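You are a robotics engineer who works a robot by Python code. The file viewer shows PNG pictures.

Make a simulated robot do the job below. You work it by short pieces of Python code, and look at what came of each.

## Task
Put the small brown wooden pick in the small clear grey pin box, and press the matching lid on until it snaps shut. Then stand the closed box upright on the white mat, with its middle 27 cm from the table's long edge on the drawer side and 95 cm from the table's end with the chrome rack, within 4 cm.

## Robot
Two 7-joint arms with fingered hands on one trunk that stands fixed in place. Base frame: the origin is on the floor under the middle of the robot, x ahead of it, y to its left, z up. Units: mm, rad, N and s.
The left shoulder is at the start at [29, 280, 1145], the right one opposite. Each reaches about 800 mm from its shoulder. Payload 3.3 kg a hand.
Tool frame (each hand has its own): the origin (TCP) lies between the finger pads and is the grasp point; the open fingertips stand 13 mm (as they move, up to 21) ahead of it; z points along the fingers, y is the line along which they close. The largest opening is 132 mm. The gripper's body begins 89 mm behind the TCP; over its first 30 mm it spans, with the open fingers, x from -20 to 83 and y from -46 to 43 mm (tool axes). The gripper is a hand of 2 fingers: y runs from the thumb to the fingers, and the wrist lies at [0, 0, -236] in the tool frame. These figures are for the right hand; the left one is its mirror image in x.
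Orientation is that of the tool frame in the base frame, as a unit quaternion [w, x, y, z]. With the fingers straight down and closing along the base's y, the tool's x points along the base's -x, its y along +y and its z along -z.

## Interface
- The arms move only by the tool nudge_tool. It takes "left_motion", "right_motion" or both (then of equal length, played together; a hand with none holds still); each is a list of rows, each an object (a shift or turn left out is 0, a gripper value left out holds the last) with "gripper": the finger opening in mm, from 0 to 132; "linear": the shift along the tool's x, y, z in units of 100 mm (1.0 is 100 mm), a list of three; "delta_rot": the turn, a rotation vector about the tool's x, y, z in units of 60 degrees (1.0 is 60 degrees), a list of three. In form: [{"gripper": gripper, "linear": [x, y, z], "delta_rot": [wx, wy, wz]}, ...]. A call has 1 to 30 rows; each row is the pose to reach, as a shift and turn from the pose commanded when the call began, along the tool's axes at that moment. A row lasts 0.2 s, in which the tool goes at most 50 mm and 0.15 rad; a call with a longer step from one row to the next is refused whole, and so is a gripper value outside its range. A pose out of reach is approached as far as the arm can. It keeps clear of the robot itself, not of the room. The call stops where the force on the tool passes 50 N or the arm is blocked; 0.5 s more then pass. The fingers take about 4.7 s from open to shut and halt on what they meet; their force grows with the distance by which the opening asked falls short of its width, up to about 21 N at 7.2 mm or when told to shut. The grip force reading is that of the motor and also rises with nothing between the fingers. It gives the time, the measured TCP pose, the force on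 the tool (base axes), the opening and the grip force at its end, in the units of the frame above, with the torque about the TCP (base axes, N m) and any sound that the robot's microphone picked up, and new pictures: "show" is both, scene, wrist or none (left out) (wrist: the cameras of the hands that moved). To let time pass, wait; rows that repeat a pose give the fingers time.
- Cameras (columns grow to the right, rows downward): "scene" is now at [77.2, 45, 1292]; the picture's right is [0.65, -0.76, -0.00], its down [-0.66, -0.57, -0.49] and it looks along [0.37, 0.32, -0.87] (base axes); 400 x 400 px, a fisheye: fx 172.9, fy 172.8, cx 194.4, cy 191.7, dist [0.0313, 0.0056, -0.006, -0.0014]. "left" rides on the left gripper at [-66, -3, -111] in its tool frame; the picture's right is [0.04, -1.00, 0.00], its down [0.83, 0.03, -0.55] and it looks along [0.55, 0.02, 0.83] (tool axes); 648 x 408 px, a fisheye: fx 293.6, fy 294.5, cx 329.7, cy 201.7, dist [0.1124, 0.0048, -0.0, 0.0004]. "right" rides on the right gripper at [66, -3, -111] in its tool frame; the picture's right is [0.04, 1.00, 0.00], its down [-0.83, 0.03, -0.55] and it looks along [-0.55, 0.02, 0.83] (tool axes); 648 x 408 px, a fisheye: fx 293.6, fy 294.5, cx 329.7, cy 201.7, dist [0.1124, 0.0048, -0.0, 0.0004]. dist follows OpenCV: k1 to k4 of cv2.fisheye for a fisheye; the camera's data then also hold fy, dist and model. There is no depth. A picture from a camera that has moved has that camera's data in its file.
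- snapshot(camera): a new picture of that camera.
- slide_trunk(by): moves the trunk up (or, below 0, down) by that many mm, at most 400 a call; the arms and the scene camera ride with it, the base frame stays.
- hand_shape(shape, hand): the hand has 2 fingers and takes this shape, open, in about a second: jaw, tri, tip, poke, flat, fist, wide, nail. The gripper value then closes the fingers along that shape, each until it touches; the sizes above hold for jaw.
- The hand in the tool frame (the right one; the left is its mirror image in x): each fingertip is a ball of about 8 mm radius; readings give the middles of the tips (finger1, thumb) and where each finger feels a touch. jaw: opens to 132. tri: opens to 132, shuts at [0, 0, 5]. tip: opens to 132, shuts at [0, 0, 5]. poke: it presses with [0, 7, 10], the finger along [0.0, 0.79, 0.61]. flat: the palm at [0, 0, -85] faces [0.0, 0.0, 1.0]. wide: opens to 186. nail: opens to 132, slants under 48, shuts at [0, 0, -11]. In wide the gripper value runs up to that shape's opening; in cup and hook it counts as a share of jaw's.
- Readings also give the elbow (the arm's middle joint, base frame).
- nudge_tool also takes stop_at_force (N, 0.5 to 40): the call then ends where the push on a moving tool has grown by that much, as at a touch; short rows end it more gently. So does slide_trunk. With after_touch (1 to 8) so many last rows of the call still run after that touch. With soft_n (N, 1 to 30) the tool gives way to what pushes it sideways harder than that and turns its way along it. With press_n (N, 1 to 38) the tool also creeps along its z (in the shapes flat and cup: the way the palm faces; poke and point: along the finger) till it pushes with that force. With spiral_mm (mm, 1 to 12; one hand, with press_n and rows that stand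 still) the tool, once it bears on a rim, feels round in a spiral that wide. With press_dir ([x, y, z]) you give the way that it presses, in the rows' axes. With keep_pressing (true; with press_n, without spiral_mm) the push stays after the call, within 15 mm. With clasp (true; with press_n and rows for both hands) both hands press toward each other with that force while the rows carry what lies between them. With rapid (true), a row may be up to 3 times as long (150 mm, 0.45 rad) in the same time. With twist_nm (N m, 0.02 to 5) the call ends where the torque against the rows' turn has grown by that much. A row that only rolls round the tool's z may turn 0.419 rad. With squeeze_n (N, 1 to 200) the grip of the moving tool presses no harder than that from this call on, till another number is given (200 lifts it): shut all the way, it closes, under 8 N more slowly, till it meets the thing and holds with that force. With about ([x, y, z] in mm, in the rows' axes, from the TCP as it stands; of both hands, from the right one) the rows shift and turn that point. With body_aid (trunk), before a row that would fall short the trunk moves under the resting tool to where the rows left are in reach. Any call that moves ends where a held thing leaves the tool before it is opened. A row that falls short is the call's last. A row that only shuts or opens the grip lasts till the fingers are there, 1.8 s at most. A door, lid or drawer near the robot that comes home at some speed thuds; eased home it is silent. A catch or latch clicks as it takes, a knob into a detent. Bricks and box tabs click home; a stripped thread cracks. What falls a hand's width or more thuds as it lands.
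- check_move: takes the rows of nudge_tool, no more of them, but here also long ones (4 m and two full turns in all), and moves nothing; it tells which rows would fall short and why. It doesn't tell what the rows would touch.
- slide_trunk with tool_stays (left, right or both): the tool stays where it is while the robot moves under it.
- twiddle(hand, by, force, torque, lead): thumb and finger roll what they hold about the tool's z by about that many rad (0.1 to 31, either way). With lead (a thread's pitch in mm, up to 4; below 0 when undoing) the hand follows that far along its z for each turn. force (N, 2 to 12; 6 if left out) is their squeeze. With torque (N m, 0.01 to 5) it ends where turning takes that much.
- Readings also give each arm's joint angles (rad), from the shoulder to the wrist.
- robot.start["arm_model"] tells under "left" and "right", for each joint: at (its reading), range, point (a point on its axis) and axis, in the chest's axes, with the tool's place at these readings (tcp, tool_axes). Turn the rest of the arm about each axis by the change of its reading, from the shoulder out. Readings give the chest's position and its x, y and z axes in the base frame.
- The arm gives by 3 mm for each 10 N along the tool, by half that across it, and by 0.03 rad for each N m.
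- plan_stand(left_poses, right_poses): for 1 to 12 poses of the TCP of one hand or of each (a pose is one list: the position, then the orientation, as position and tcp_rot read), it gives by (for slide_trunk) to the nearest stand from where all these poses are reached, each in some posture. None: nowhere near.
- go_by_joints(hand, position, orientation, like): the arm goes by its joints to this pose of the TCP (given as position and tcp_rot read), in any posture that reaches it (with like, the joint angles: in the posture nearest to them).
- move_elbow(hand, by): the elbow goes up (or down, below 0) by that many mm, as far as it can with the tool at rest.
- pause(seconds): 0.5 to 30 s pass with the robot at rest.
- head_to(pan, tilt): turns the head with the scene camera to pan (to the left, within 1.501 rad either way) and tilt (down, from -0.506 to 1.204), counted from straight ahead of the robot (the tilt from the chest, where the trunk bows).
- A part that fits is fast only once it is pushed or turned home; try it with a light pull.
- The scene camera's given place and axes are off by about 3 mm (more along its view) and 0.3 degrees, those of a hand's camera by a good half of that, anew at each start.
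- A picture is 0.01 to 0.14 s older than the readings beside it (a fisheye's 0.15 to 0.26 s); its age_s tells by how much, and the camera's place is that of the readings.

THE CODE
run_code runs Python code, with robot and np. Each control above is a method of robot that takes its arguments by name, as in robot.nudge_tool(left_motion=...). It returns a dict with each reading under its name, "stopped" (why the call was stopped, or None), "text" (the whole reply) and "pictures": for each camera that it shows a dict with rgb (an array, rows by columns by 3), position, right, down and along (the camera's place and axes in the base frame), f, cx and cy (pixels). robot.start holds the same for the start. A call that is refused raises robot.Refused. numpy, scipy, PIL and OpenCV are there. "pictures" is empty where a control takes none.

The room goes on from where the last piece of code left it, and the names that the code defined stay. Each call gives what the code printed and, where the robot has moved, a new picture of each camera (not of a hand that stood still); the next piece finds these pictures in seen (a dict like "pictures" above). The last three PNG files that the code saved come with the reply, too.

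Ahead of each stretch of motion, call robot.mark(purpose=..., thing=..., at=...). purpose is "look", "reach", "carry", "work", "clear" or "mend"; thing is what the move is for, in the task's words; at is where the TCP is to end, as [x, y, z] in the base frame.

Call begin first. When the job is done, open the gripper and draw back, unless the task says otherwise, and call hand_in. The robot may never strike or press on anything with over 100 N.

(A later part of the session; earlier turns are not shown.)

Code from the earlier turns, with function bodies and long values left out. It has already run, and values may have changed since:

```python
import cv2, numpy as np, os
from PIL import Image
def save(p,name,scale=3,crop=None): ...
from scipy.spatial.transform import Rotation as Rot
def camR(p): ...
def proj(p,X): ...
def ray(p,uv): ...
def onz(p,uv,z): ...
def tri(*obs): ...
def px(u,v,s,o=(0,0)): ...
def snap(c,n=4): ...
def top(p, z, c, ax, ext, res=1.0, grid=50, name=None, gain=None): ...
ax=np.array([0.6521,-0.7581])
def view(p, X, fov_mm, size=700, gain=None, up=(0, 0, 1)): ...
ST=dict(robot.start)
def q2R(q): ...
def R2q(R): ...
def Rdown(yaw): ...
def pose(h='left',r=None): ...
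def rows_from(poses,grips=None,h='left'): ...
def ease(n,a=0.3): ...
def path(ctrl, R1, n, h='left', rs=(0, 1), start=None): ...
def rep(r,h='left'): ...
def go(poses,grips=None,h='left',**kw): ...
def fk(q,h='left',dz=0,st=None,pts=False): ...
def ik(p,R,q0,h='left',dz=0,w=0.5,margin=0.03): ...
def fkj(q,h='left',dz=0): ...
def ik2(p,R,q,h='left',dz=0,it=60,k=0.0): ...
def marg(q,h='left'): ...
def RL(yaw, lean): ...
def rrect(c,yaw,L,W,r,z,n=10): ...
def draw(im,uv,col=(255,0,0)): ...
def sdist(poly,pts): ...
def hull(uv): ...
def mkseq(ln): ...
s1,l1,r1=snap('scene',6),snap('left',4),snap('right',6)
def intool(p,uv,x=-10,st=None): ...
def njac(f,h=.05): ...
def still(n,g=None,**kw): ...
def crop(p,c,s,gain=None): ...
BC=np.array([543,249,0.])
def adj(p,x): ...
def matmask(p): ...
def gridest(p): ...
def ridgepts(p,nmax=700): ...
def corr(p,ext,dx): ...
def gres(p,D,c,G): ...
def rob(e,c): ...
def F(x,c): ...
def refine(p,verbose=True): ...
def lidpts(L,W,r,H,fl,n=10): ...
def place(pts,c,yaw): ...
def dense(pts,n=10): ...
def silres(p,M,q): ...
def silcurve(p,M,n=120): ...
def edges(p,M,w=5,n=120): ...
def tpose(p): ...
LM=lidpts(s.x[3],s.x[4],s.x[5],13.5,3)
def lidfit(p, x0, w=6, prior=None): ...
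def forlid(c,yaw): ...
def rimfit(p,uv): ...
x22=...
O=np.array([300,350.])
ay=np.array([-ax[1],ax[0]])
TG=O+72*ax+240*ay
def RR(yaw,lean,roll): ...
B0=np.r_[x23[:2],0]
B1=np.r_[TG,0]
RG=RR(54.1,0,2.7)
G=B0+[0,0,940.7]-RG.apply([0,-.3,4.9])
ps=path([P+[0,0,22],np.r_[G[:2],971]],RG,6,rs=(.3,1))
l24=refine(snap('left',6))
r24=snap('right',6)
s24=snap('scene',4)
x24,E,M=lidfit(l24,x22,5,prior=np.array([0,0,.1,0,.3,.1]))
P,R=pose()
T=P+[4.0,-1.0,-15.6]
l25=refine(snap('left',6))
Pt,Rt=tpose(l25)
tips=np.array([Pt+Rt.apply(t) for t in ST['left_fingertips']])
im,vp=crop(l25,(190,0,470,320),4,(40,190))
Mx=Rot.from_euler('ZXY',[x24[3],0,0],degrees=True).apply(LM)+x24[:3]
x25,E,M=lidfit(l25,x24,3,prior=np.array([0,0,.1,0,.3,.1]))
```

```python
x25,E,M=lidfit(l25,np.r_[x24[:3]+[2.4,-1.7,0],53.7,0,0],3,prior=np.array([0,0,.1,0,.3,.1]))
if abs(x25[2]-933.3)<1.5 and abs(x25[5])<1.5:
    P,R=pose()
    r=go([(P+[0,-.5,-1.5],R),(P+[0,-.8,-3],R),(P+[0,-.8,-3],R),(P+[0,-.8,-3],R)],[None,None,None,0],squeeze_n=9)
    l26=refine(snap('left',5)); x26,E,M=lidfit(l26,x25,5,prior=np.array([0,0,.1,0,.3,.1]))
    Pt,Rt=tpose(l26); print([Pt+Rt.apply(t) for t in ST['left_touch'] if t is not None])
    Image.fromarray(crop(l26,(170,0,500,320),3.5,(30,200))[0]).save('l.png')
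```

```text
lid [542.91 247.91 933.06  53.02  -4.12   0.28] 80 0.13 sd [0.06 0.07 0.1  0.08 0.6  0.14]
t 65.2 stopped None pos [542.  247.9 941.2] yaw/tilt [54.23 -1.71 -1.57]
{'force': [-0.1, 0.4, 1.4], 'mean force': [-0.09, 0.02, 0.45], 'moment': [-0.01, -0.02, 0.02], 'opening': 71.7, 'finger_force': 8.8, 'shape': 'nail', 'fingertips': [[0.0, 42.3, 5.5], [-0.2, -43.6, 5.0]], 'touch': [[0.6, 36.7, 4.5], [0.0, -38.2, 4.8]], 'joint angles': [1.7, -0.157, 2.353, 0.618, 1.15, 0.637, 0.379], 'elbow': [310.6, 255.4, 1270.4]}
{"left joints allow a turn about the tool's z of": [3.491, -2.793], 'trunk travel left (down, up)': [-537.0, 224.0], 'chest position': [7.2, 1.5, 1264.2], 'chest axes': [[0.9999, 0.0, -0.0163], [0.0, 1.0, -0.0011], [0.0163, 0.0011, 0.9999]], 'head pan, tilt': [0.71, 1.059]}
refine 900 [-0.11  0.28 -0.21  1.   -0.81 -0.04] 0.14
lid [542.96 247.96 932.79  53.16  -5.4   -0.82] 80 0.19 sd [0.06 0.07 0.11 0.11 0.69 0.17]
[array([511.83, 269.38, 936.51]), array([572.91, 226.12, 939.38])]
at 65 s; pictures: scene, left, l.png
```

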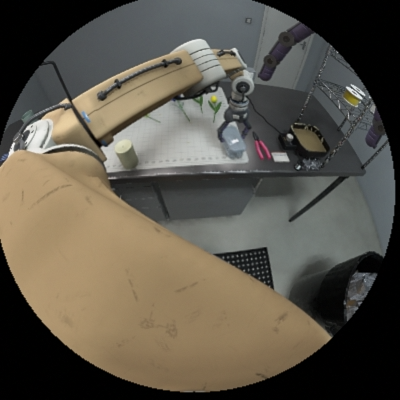

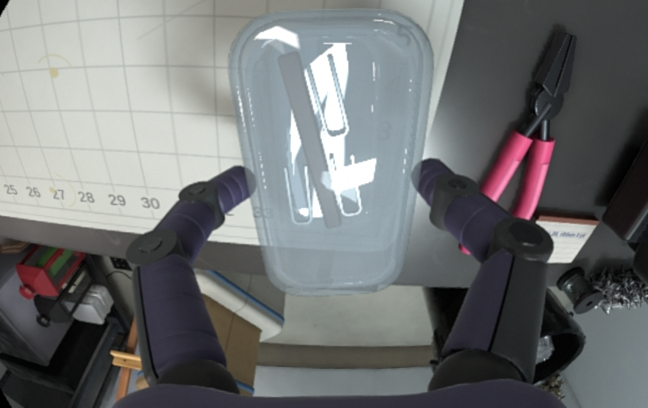

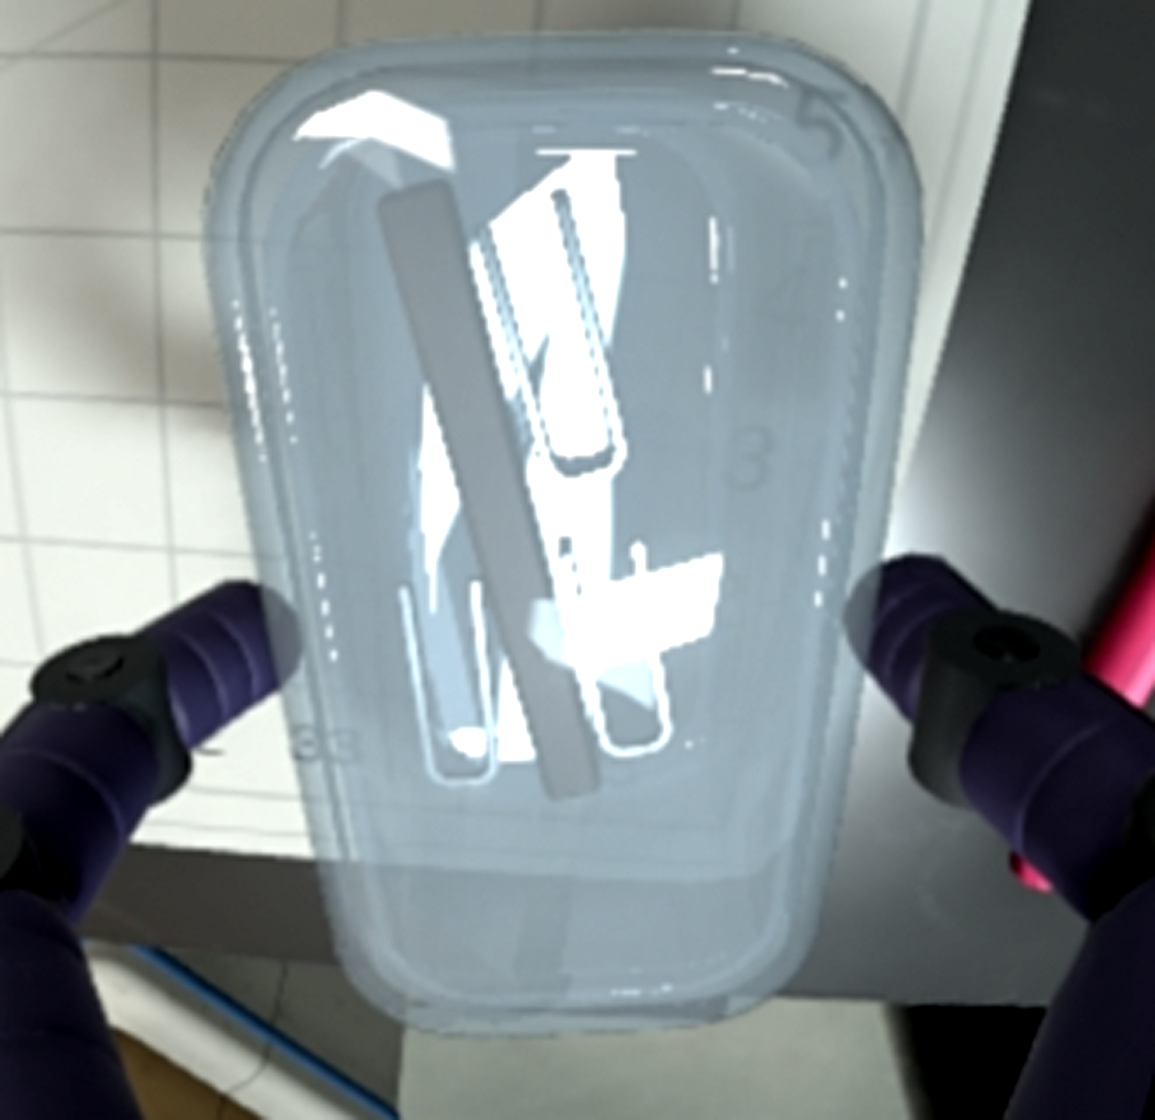

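```python
PG,RGm=pose()
robot.mark(purpose='carry',thing='closed pin box',at=[float(TG[0]),float(TG[1]),941.0])
r=go(path([PG+[0,0,14],PG+[-2,4,21]],RGm,5))
l27=refine(snap('left',5)); r27=snap('right',5); s27=snap('scene',4)
Image.fromarray(crop(l27,(170,0,500,320),3.5,(30,200))[0]).save('l.png')
Image.fromarray(np.hstack([view(s27,BC+[0,0,935],220,700)[0],view(r27,BC+[0,0,935],220,700)[0]])).save('s.png')
```

```text
t 66.5 stopped None pos [540.9 253.8 962.6] yaw/tilt [54.23 -1.71 -1.57]
{'force': [0.2, -0.3, -0.7], 'moment': [0.02, 0.02, 0.0], 'opening': 71.1, 'finger_force': 8.7, 'shape': 'nail', 'fingertips': [[0.0, 42.9, 4.5], [-0.2, -43.6, 5.0]], 'touch': [[0.1, 37.3, 4.4], [0.0, -37.8, 4.0]], 'joint angles': [1.751, -0.168, 2.327, 0.661, 1.194, 0.628, 0.38], 'elbow': [309.3, 254.2, 1285.9]}
{"left joints allow a turn about the tool's z of": [3.665, -2.793], 'trunk travel left (down, up)': [-537.0, 224.0], 'chest position': [7.6, 1.6, 1264.2], 'chest axes': [[0.9999, 0.0, -0.0166], [0.0, 1.0, -0.0012], [0.0166, 0.0012, 0.9999]], 'head pan, tilt': [0.71, 1.059]}
refine 900 [ 0.42  0.75 -1.34  1.31 -1.12  1.36] 0.12
at 67 s; pictures: scene, left, l.png, s.png
```

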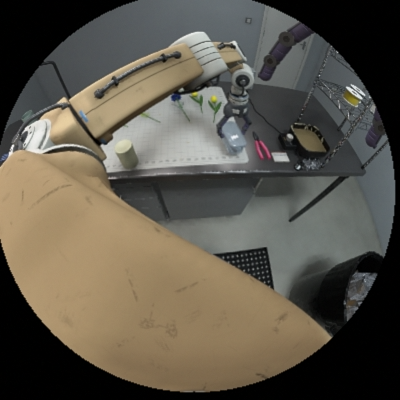

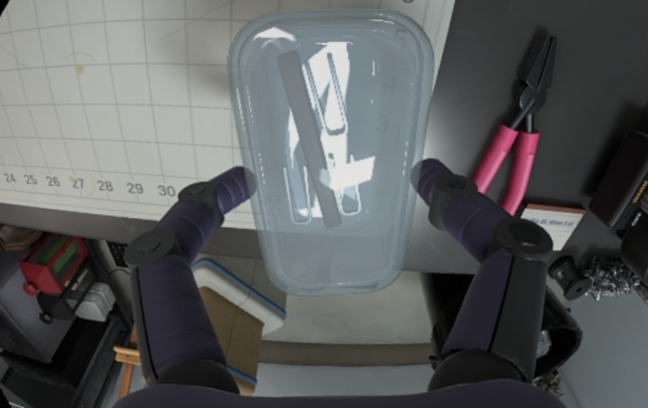

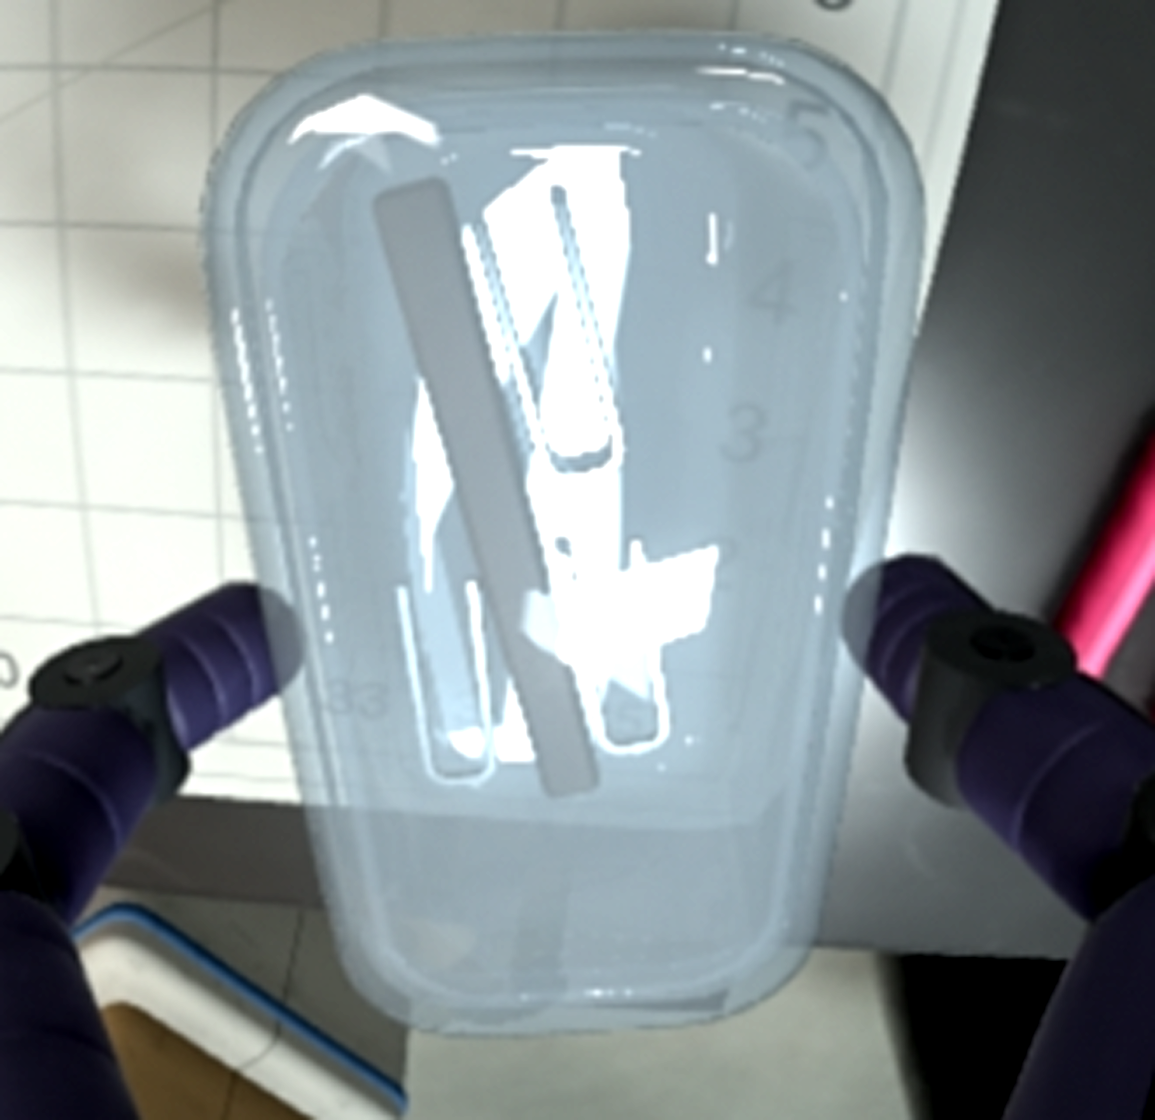

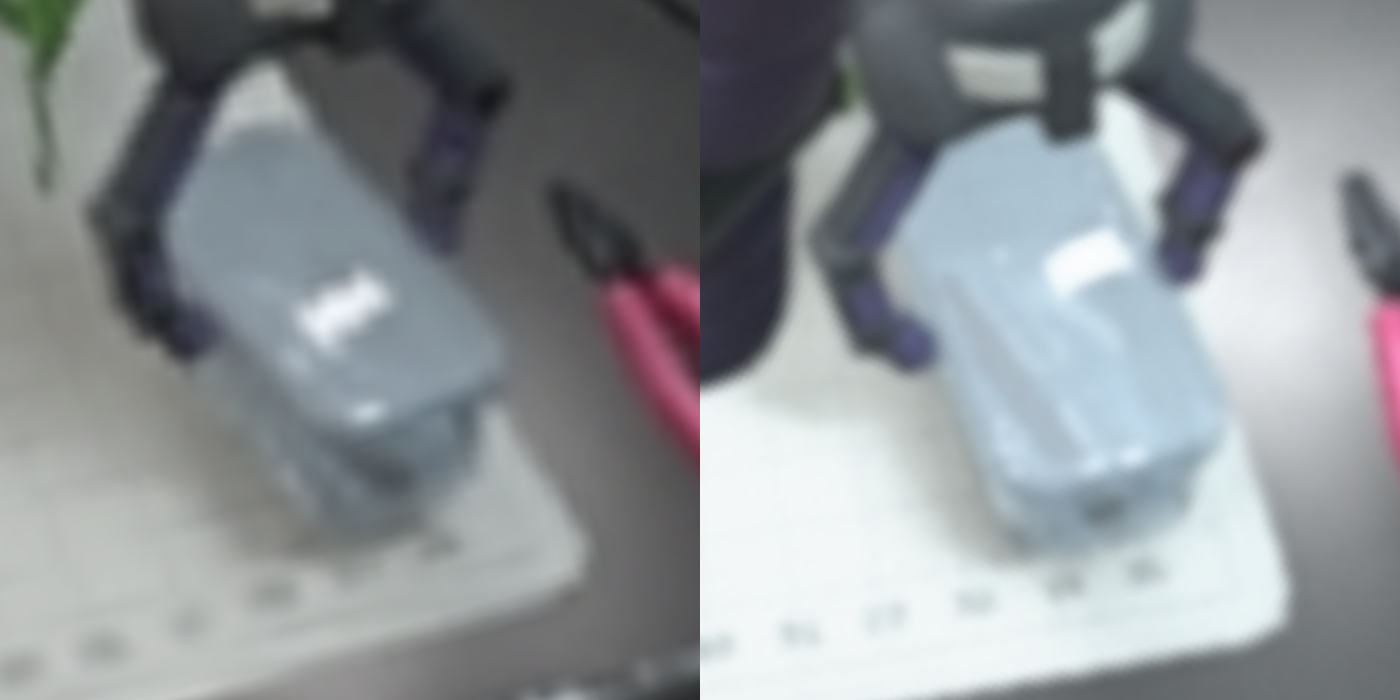

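```python
Rz=Rot.from_euler('z',79.5,degrees=True)
RF=Rz*RGm; off=np.r_[PG[:2]-x26[:2],0]
TF=B1+Rz.apply(off)+[0,0,PG[2]]; print(TF)
robot.mark(purpose='carry',thing='closed pin box',at=TF.tolist())
P,R=pose()
ps=path([[518,330,968],TF+[-18,-35,24],TF+[0,0,12]],RF,17,rs=(0,.92))
c=robot.check_move(left_motion=rows_from(ps+[(TF-[0,0,3],RF)]))['text']; print(c)
if c.startswith('every'):
    r=go(ps)
    l28=refine(snap('left',5)); r28=snap('right',5); s28=snap('scene',4)
    Pt,Rt=tpose(l28); Pt6,Rt6=tpose(l26); bc=Pt+Rt.apply(Rt6.inv().apply(np.r_[x26[:2],890.3]-Pt6)); print('box bottom',bc,(bc[:2]-O)@ax,(bc[:2]-O)@ay)
    im,vp=crop(l28,(150,0,600,340),3,(30,210)); draw(im,vp(rrect(bc,133.2,127,62,17,890.5))); Image.fromarray(im).save('l.png')
    Image.fromarray(np.hstack([view(s28,B1+[0,0,935],300,700)[0],view(r28,B1+[0,0,935],300,700)[0]])).save('s.png')
```

```text
[528.78 450.97 941.2 ]
every row is in reach
left fingertips at the last pose, as now bent (base frame): [[498.0, 421.0, 933.0], [561.0, 481.0, 936.0]]
t 71.1 stopped None pos [529.  451.1 953.8] yaw/tilt [133.97  -1.94   1.04]
{'force': [0.1, -0.2, -0.5], 'moment': [-0.01, 0.04, 0.04], 'opening': 71.1, 'finger_force': 9.1, 'shape': 'nail', 'fingertips': [[0.2, 42.2, 3.4], [-0.2, -43.6, 5.0]], 'touch': [[-0.1, 37.3, 5.4], [0.1, -37.9, 4.7]], 'joint angles': [1.745, 0.25, 2.492, 0.623, 0.965, 0.824, 1.248], 'elbow': [300.8, 367.8, 1277.9]}
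{"left joints allow a turn about the tool's z of": [4.363, -1.745], 'trunk travel left (down, up)': [-537.0, 224.0], 'chest position': [7.2, 2.1, 1264.1], 'chest axes': [[0.9999, 0.0, -0.0164], [0.0, 1.0, -0.0018], [0.0164, 0.0018, 0.9999]], 'head pan, tilt': [0.71, 1.059]}
refine 900 [ 1.13 -0.39  0.39 -0.55  2.57  0.29] 0.15
box bottom [530.18 450.51 901.12] 73.90809179268643 240.0408409247146
at 71 s; pictures: scene, left, l.png, s.png
```

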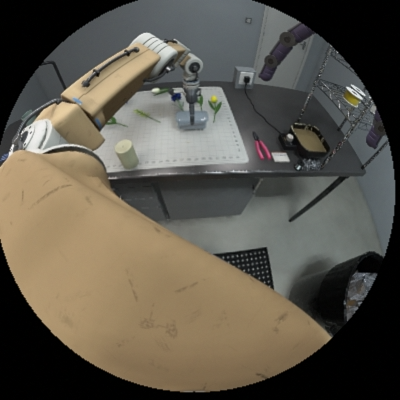

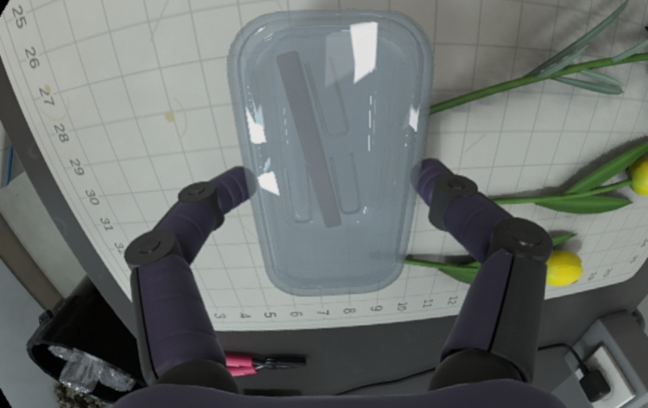

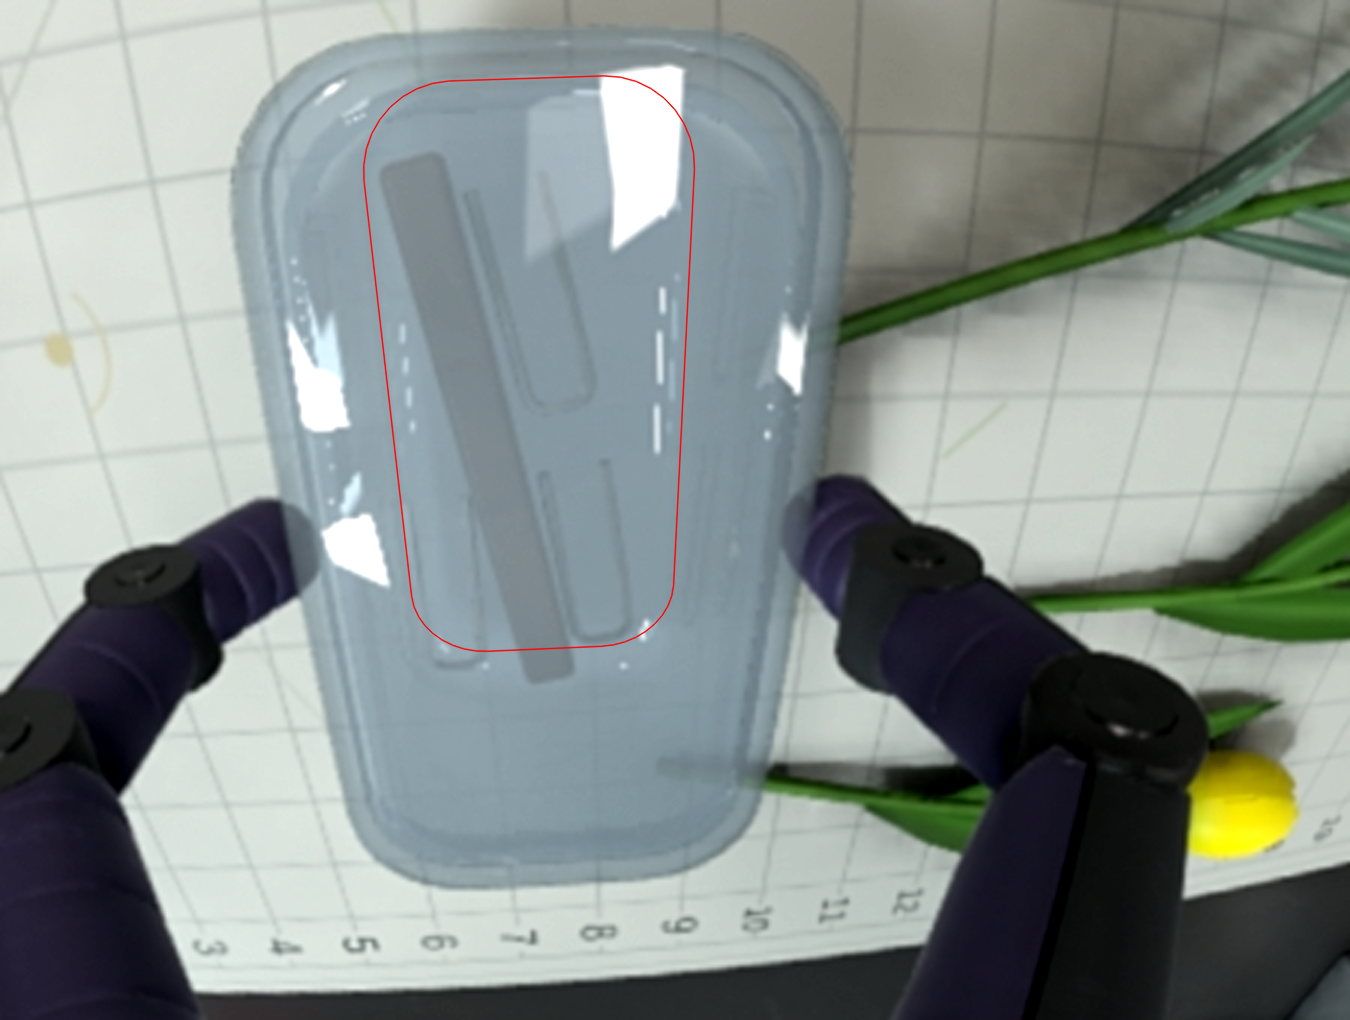

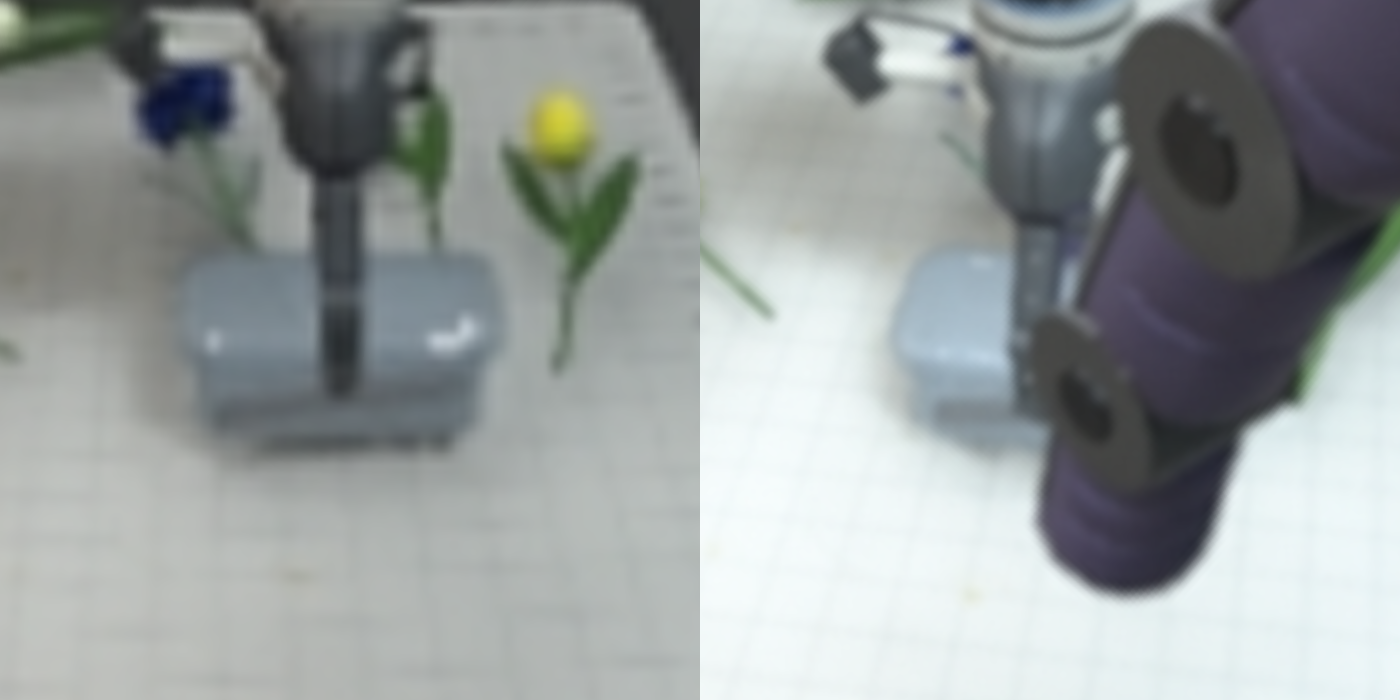

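```python
P,R=pose()
sh=np.r_[2.5*ay-1*ax,0]
r=go([(P+sh*min(1,z/6)+[0,0,-z],R) for z in (3,6,9,11,13,15,16.5)],stop_at_force=3)
l29=refine(snap('left',5))
Pt,Rt=tpose(l29); bc=Pt+Rt.apply(Rt6.inv().apply(np.r_[x26[:2],890.3]-Pt6)); print('box bottom',bc,(bc[:2]-O)@ax,(bc[:2]-O)@ay)
P,R=pose()
for e in ([-45,-25,95],[-70,-35,110]):
    ps=path([P+[0,0,40],P+[-5,-3,65],P+e],R,9)
    print(robot.check_move(left_motion=rows_from(ps))['text'])
```

```text
t 73.1 stopped stopped in row 7 (left hand): the force on the tool changed by as much as was asked; the commanded pose now lies on the row's line, as far along as the tool got pos [531.6 452.4 942.1] yaw/tilt [133.97  -1.98   1.15]
{'force': [0.0, -0.3, 1.2], 'moment': [0.02, 0.01, 0.01], 'opening': 71.0, 'finger_force': 9.4, 'shape': 'nail', 'fingertips': [[-0.3, 43.2, 3.8], [-0.2, -43.6, 5.0]], 'touch': [[-0.3, 36.9, 4.4], [-0.1, -38.6, 3.3]], 'joint angles': [1.707, 0.269, 2.531, 0.581, 0.929, 0.841, 1.23], 'elbow': [299.2, 371.2, 1265.9]}
{"left joints allow a turn about the tool's z of": [4.363, -1.745], 'trunk travel left (down, up)': [-537.0, 224.0], 'chest position': [7.0, 2.0, 1264.1], 'chest axes': [[0.9999, 0.0, -0.0163], [0.0, 1.0, -0.0018], [0.0163, 0.0018, 0.9999]], 'head pan, tilt': [0.71, 1.059], 'stopped in row 7 (left hand)': "the force on the tool changed by as much as was asked; the commanded pose now lies on the row's line, as far along as the tool got"}
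refine 900 [ 0.3  -0.97 -1.39 -0.35  0.69 -0.73] 0.17
box bottom [532.19 452.52 889.2 ] 73.69240109104649 242.8753719761239
every row is in reach
left fingertips at the last pose, as now bent (base frame): [[454.0, 398.0, 1031.0], [517.0, 459.0, 1033.0]]
every row is in reach
left fingertips at the last pose, as now bent (base frame): [[429.0, 388.0, 1046.0], [492.0, 448.0, 1048.0]]
at 73 s; pictures: scene, left
```

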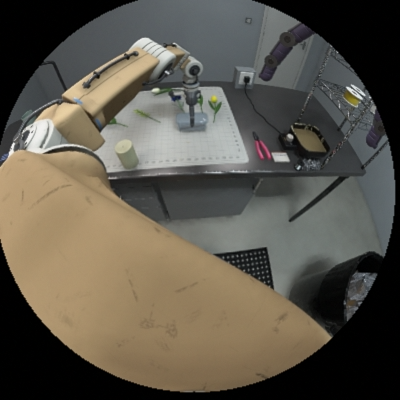

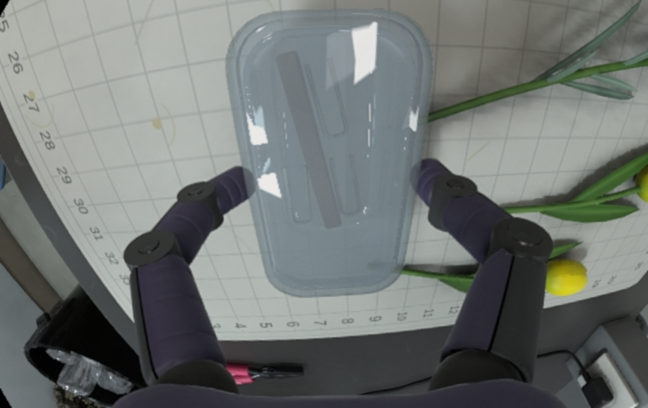

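```python
robot.mark(purpose='clear',thing='closed pin box',at=(P+[-70,-35,110]).tolist())
r=still(1,96)
P,R=pose()
r=go(path([P+[0,0,40],P+[-5,-3,65],P+[-70,-35,110]],R,9),120)
l30=refine(snap('left',6)); r30=snap('right',5); s30=snap('scene',6)
x30,E,M=lidfit(l30,np.r_[bc[:2],933.2,133,0,0],3,prior=np.array([0,0,.1,0,.3,.1]))
a_,b_=(x30[:2]-O)@ax,(x30[:2]-O)@ay; th=np.radians(2.45)
print('from long edge',(b_-(-19+a_*np.tan(th)))*np.cos(th),'from rack end',(1021-a_)*np.cos(th)+(295-b_)*np.sin(th))
save(l30,'l.png',2.5)
Image.fromarray(np.hstack([view(s30,B1+[0,0,925],240,700)[0],view(r30,B1+[0,0,925],240,700)[0]])).save('r.png')
Image.fromarray(np.vstack([crop(s1,(70,60,370,200),5)[0],crop(s30,(70,60,370,200),5)[0]])).save('s.png')
```

```text
t 74.5 stopped None pos [531.4 452.3 941.9] yaw/tilt [133.97  -1.94   1.04]
{'force': [0.1, 0.0, 0.4], 'mean force': [-0.24, 0.12, 0.42], 'moment': [-0.03, 0.01, -0.02], 'opening': 92.8, 'finger_force': 0.0, 'shape': 'nail', 'fingertips': [[0.2, 55.3, 4.9], [0.3, -56.1, 5.2]], 'joint angles': [1.707, 0.271, 2.534, 0.579, 0.929, 0.843, 1.23], 'elbow': [299.2, 371.2, 1265.9]}
{"left joints allow a turn about the tool's z of": [4.363, -1.745], 'trunk travel left (down, up)': [-537.0, 224.0], 'chest position': [7.1, 2.1, 1264.1], 'chest axes': [[0.9999, 0.0, -0.0163], [0.0, 1.0, -0.0018], [0.0163, 0.0018, 0.9999]], 'head pan, tilt': [0.71, 1.059]}
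t 77.3 stopped None pos [ 460.   417.8 1050.6] yaw/tilt [133.97  -1.94   1.04]
{'force': [-0.4, -1.0, -0.1], 'moment': [0.0, -0.01, 0.0], 'opening': 118.5, 'finger_force': 0.0, 'shape': 'nail', 'fingertips': [[-0.5, 69.0, 5.1], [-0.6, -70.0, 5.1]], 'joint angles': [2.073, -0.115, 2.101, 1.346, 1.183, 0.55, 1.114], 'elbow': [286.1, 270.3, 1380.7]}
{"left joints allow a turn about the tool's z of": [4.189, -2.094], 'trunk travel left (down, up)': [-537.0, 224.0], 'chest position': [7.0, 1.7, 1264.1], 'chest axes': [[0.9999, 0.0, -0.0162], [0.0, 1.0, -0.0016], [0.0162, 0.0016, 0.9999]], 'head pan, tilt': [0.71, 1.059]}
refine 900 [-0.37 -1.22  1.67 -1.85  0.12  0.71] 0.13
lid [531.21 451.85 934.24 133.48  -1.35  -0.67] 117 0.2 sd [0.11 0.06 0.26 0.1  0.42 0.24]
from long edge 257.31567129640115 from rack end 948.8488052815816
at 77 s; pictures: scene, left, l.png, r.png, s.png
```

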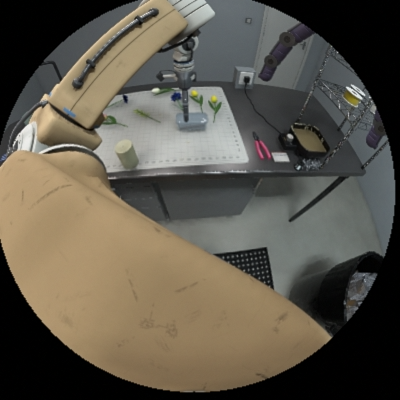

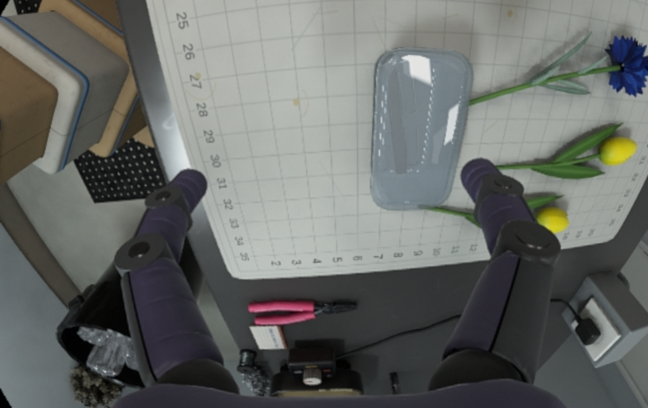

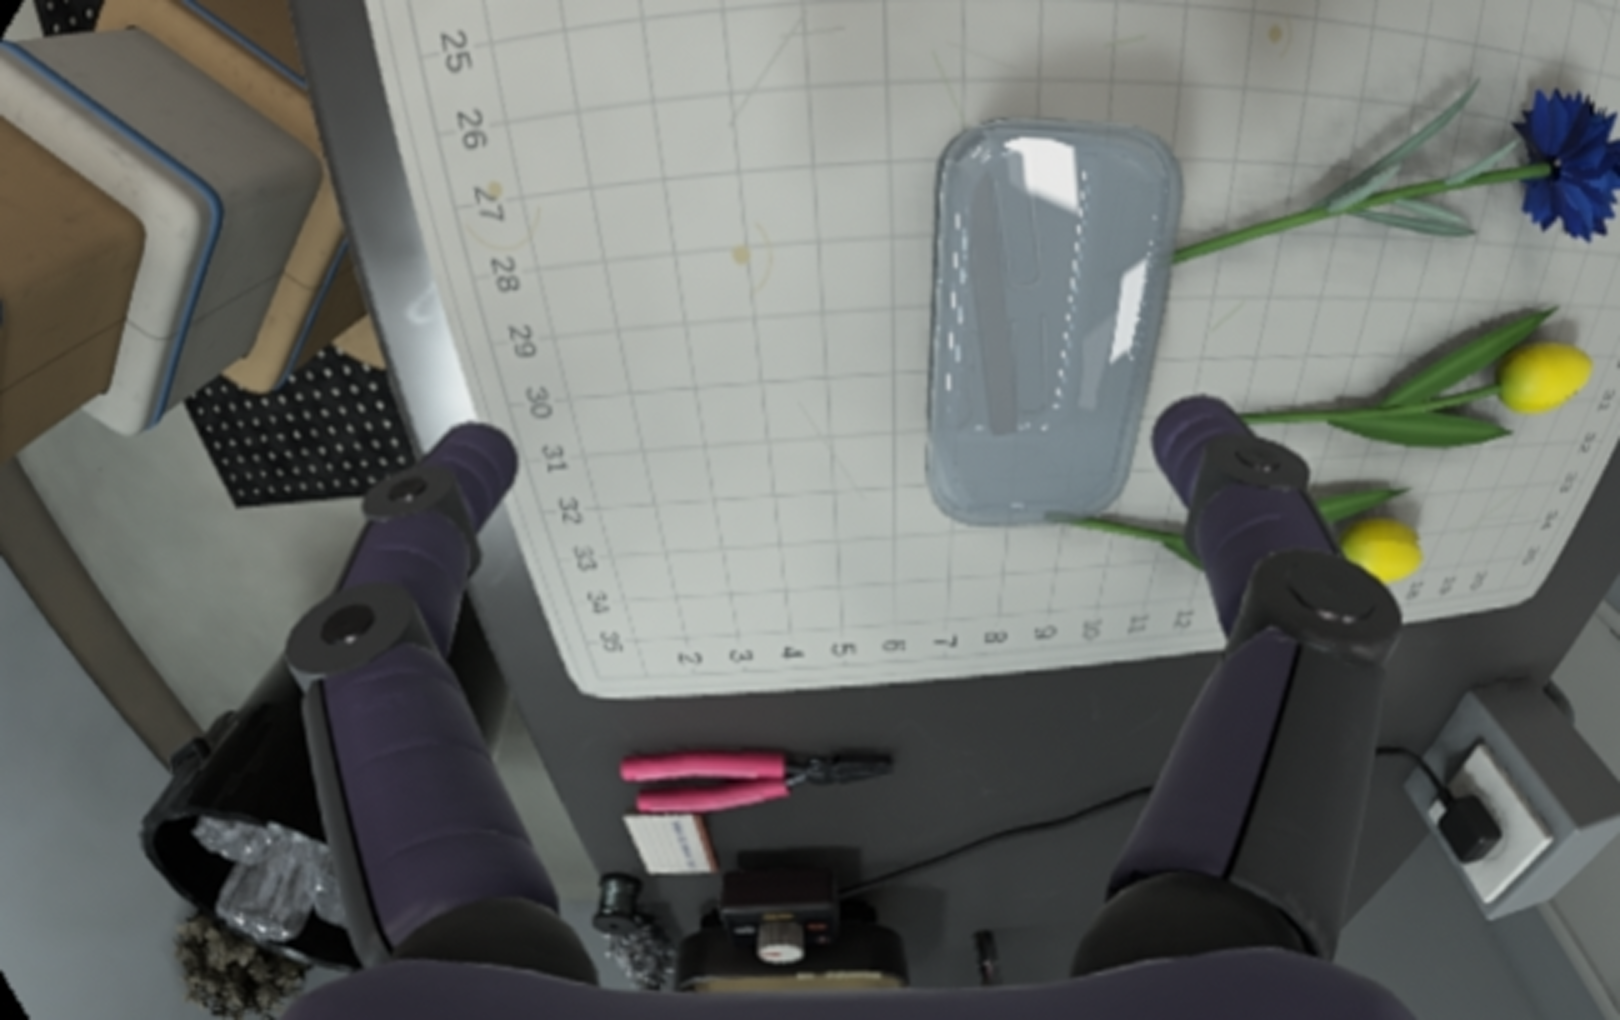

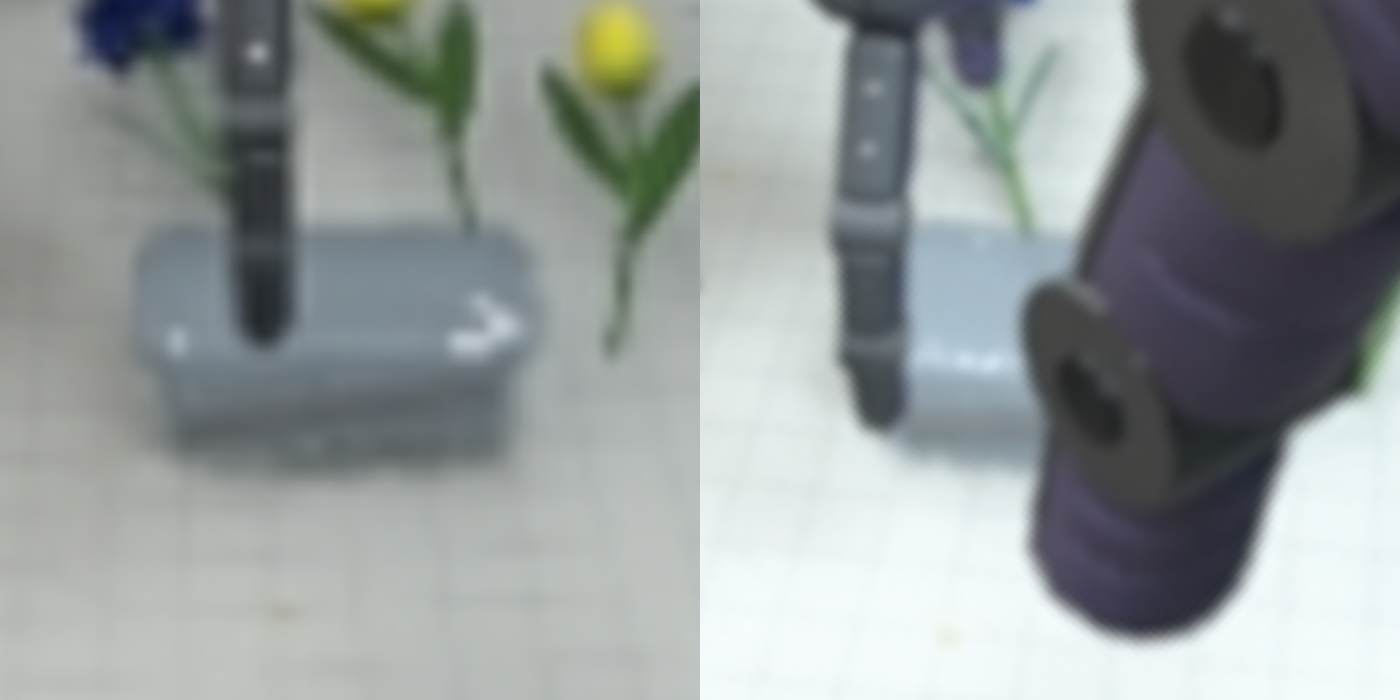

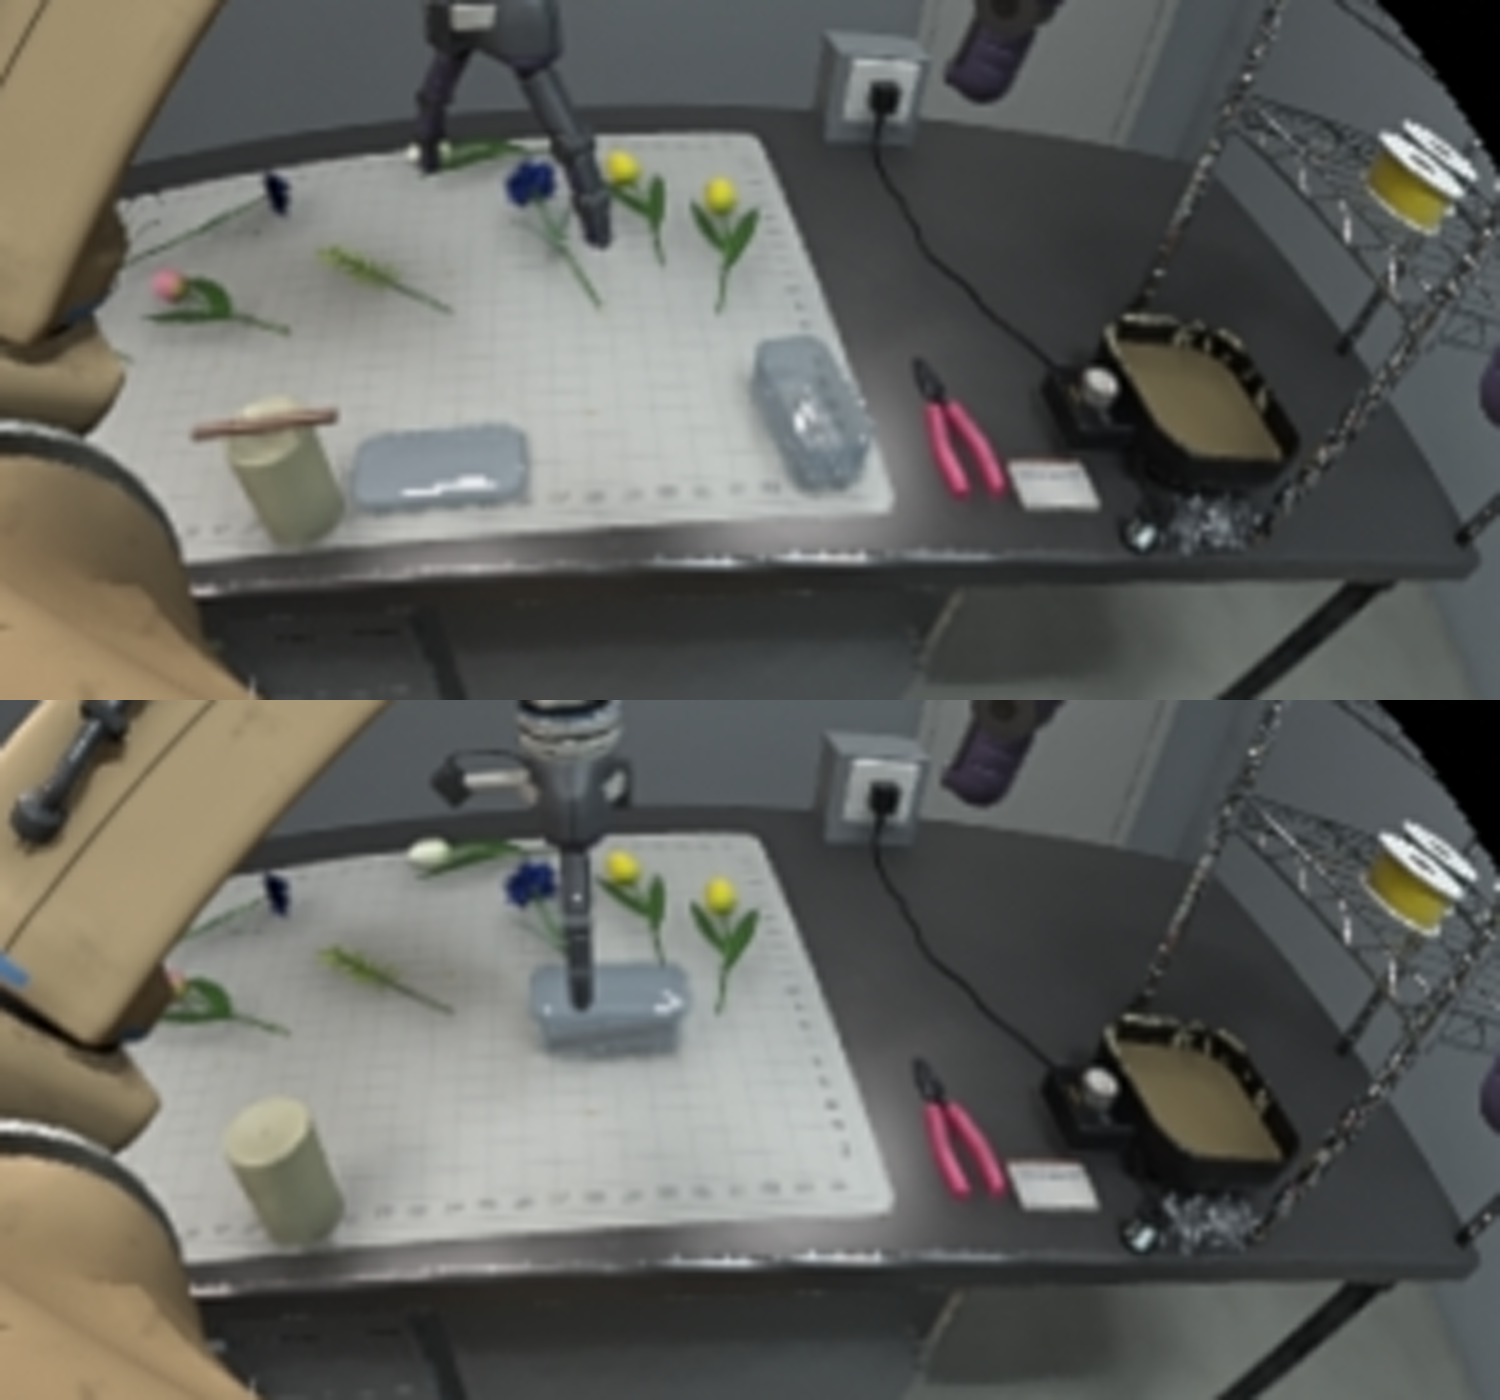

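Request:
hand_in()

```text
Handed in.
```

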